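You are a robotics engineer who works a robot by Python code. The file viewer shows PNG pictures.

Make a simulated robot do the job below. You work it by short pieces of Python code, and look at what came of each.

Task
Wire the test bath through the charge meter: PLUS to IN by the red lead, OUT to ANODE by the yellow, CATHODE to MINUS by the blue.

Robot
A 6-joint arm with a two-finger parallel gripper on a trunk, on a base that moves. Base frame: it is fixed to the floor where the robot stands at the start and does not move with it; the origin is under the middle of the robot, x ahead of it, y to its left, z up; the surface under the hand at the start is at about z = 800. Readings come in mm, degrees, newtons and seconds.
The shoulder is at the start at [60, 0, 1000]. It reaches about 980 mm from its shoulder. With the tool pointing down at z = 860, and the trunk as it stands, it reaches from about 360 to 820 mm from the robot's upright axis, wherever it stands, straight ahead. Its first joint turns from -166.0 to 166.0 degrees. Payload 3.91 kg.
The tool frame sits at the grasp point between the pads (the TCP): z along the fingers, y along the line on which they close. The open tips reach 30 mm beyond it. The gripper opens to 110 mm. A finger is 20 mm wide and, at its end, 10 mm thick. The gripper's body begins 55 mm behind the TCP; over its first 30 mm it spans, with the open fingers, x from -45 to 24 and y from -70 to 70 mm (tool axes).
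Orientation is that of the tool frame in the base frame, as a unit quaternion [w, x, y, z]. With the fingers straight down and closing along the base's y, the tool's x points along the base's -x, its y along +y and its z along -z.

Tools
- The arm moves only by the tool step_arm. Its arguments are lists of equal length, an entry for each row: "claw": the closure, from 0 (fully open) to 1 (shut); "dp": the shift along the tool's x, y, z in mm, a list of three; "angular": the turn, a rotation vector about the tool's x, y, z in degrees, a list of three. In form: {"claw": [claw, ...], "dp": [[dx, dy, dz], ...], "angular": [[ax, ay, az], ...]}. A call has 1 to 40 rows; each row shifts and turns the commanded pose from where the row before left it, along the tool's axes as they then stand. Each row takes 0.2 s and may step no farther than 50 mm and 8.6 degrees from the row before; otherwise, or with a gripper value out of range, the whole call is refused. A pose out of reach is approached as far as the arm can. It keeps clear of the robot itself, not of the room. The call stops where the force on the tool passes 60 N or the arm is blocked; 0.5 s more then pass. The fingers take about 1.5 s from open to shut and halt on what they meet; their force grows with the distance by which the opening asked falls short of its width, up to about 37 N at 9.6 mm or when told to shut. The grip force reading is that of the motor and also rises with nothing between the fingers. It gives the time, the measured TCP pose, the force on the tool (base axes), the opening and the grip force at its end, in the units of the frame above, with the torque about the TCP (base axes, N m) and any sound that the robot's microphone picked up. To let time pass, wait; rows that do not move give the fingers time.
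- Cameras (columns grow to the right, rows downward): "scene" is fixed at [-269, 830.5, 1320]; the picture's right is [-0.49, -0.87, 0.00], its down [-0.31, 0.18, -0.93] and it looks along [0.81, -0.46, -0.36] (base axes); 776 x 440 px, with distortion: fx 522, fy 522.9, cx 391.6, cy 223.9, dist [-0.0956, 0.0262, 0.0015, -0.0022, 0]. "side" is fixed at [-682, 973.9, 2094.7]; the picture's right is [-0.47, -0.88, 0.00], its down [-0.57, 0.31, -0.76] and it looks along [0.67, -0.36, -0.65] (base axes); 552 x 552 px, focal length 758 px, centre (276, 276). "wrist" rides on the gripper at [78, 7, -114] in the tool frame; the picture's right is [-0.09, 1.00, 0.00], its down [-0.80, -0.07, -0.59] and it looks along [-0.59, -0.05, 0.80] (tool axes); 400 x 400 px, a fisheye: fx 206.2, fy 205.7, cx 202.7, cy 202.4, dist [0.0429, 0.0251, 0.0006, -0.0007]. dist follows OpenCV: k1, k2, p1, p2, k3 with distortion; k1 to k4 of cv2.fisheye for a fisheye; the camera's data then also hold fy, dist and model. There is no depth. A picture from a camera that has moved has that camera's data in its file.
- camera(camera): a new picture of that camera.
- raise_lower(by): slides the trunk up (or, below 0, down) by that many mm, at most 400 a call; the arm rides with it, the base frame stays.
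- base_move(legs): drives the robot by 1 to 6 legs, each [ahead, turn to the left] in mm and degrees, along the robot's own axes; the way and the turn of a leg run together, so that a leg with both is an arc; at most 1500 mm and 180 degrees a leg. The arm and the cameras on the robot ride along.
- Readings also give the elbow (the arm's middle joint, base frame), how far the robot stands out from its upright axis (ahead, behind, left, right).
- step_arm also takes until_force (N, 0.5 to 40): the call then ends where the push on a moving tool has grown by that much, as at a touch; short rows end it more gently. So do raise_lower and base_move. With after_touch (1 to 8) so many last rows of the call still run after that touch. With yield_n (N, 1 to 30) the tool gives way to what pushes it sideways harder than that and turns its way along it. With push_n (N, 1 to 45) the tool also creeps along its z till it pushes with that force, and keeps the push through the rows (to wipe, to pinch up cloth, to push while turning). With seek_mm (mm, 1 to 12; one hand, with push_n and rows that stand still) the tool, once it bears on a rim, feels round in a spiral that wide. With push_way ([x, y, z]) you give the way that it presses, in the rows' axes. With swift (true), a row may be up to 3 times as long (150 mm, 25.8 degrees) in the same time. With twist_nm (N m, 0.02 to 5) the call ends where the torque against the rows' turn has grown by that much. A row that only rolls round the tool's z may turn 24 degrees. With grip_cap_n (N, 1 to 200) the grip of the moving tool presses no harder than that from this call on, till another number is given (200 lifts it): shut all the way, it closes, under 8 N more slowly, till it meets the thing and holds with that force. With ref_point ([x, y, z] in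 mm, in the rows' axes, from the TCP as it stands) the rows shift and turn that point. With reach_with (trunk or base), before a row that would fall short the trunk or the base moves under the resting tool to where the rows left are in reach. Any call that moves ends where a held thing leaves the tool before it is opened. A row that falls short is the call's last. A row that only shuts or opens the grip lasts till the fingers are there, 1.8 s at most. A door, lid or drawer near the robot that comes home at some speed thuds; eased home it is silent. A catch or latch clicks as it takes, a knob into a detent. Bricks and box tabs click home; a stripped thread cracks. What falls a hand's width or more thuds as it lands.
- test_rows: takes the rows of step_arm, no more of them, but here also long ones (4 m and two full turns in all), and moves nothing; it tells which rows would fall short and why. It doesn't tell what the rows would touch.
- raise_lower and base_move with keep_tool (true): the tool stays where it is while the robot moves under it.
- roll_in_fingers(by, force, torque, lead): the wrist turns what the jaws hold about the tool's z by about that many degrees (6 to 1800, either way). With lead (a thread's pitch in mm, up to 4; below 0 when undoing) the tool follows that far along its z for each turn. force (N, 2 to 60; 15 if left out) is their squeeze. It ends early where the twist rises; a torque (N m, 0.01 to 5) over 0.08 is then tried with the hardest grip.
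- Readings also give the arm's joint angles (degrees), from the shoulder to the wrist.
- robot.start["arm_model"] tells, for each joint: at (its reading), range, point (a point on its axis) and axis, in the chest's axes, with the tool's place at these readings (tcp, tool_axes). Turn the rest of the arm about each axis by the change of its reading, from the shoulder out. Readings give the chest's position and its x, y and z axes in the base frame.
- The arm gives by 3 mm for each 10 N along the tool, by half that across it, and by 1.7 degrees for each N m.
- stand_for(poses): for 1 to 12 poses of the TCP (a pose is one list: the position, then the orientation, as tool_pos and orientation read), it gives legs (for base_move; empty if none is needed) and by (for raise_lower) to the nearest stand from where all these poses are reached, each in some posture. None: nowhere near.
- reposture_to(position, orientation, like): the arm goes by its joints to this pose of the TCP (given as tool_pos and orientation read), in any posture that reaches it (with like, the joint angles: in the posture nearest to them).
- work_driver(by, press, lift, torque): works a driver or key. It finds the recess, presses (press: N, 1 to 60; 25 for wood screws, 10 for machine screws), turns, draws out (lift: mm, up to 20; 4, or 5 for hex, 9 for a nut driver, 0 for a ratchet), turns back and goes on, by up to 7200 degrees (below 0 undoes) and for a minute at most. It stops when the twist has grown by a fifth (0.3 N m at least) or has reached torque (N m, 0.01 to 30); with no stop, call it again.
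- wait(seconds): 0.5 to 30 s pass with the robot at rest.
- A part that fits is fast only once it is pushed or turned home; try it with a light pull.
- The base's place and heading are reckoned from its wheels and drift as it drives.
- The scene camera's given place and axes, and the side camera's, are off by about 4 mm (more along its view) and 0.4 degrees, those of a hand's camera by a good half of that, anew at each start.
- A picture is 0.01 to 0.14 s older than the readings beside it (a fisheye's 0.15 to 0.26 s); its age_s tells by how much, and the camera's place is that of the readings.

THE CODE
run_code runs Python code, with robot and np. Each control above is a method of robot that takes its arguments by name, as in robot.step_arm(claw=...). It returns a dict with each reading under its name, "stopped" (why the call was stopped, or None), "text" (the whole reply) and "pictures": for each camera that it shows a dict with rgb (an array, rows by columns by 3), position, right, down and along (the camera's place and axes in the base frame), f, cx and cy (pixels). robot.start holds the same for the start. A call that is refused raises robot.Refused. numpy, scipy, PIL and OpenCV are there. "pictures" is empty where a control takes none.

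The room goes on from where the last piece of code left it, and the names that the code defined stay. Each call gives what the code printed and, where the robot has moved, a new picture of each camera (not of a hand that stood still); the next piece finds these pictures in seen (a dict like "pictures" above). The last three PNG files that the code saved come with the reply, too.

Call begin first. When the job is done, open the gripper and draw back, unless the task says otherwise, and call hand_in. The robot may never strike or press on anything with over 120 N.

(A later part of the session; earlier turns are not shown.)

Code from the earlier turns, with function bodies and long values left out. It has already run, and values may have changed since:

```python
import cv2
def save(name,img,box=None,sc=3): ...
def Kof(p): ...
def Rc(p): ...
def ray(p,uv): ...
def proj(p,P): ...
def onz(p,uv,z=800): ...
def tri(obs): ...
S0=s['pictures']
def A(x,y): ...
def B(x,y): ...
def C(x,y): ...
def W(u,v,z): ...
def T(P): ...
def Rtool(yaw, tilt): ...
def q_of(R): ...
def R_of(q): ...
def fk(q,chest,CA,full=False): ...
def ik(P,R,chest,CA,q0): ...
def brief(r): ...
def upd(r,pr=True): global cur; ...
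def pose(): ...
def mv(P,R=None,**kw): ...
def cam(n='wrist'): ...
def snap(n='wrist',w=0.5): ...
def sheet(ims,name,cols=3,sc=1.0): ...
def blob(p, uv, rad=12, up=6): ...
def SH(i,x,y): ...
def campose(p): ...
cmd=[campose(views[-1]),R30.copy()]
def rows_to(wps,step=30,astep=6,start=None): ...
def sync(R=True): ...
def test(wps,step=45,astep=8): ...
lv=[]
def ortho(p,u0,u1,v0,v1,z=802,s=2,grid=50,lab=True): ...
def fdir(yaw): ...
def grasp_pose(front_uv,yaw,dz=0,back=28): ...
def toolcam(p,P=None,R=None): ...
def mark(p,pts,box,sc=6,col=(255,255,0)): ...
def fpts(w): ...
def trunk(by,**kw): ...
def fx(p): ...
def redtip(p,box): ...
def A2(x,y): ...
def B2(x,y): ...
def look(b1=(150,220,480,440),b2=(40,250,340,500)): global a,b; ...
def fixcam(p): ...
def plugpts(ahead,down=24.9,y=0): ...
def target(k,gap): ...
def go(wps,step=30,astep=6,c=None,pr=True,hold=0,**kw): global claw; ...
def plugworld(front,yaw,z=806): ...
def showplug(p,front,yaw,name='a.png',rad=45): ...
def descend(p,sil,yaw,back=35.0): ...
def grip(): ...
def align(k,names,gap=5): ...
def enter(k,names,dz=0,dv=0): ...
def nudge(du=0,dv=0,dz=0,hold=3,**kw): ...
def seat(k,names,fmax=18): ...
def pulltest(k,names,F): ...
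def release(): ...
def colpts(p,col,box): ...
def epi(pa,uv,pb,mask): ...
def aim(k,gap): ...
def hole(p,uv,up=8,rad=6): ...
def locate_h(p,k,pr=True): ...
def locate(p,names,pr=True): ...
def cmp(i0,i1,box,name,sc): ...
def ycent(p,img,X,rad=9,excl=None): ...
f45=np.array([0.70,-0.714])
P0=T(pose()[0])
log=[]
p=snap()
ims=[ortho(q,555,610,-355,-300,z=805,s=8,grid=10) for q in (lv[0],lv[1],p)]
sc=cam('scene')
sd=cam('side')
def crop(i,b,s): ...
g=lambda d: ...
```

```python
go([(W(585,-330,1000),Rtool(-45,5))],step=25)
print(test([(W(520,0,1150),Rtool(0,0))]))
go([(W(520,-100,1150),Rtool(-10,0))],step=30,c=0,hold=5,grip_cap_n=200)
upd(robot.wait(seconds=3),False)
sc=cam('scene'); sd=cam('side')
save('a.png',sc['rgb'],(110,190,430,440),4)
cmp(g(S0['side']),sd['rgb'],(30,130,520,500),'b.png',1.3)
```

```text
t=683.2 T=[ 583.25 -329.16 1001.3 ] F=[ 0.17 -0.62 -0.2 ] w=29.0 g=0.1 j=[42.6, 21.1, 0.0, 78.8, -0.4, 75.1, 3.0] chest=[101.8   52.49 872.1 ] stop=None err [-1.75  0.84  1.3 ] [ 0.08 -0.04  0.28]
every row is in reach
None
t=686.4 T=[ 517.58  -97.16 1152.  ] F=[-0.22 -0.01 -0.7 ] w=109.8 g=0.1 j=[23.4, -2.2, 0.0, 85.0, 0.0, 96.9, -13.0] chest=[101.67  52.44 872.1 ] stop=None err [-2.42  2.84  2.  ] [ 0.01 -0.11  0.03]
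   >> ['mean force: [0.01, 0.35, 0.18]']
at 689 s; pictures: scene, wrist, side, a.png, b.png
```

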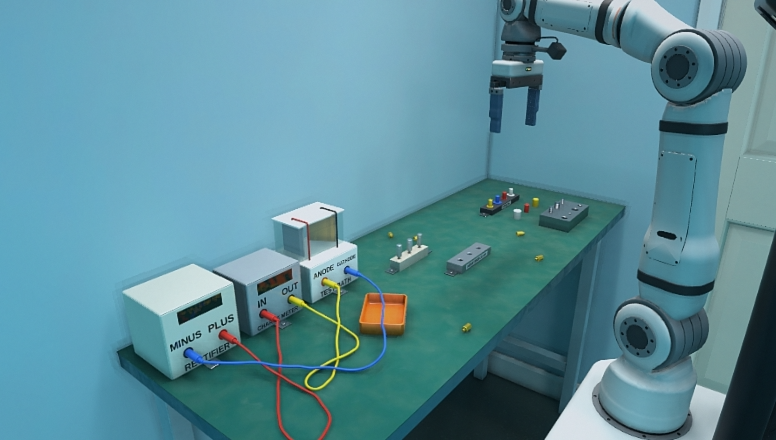

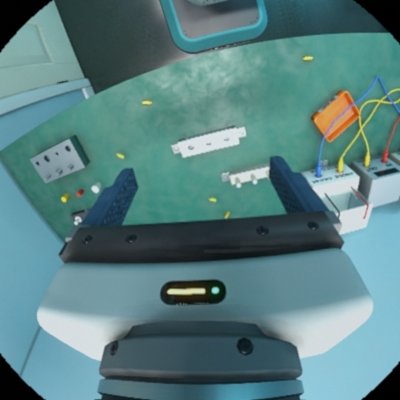

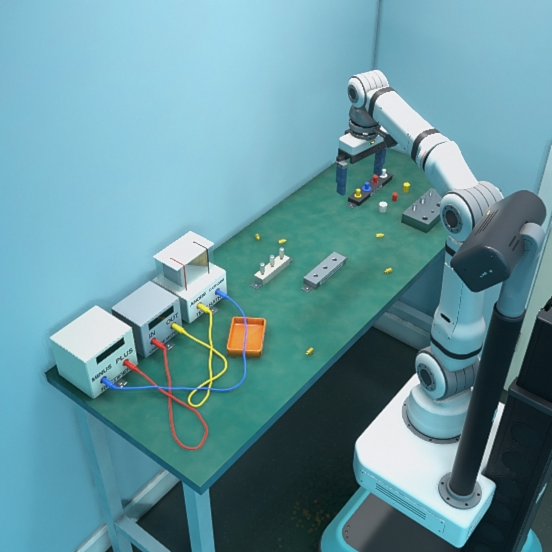

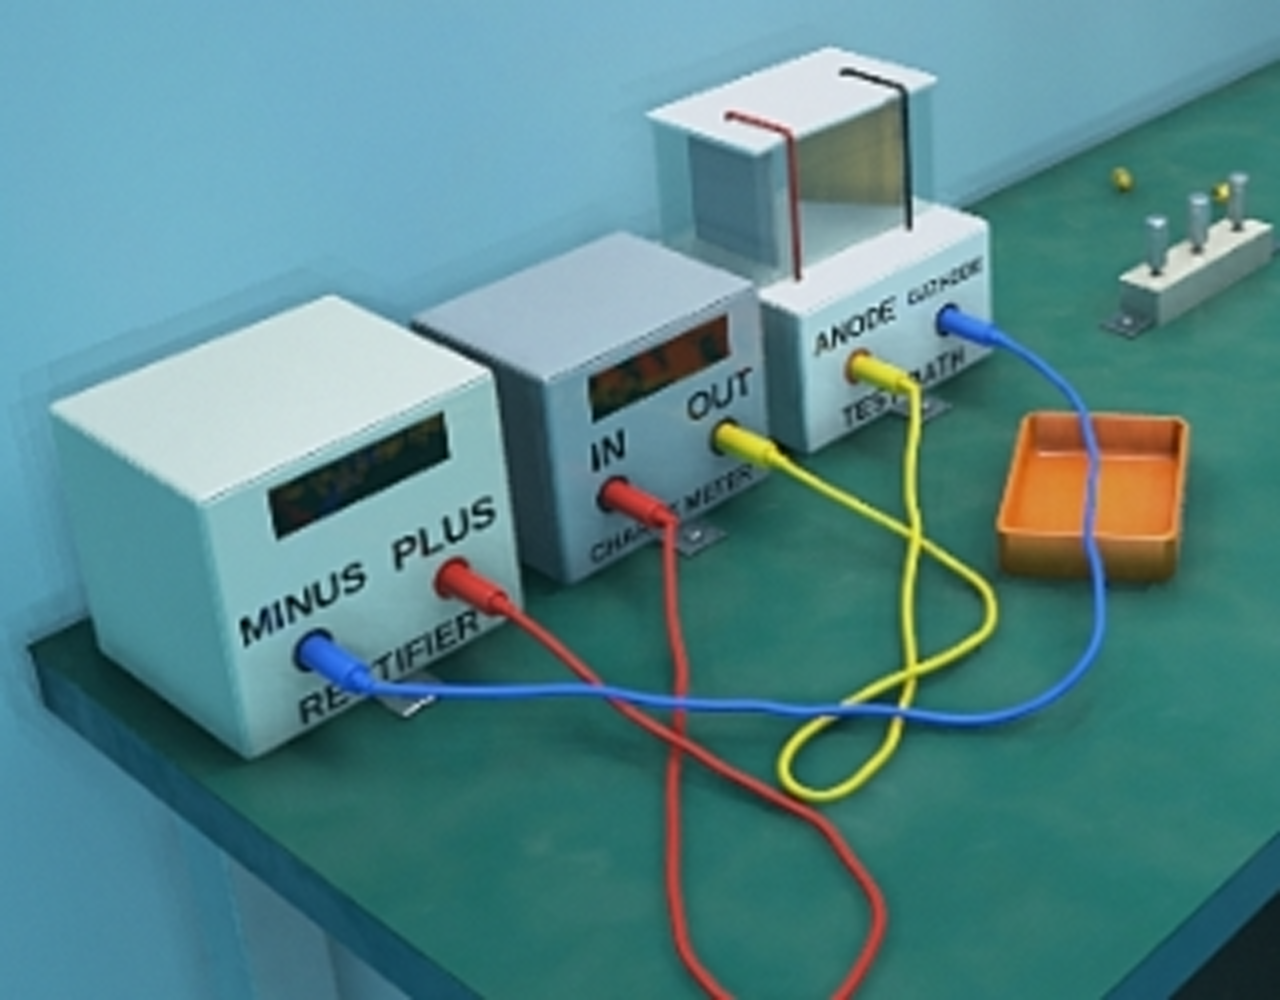

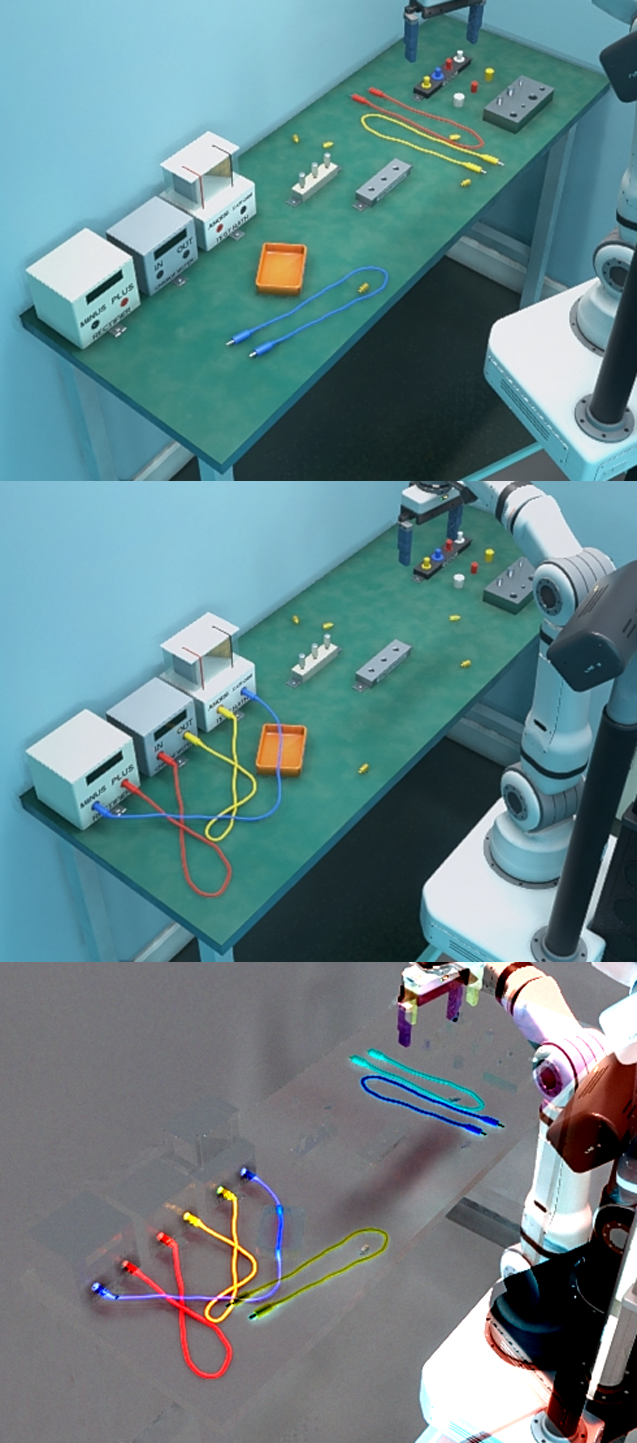

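Request:
hand_in()

```text
Handed in.
```

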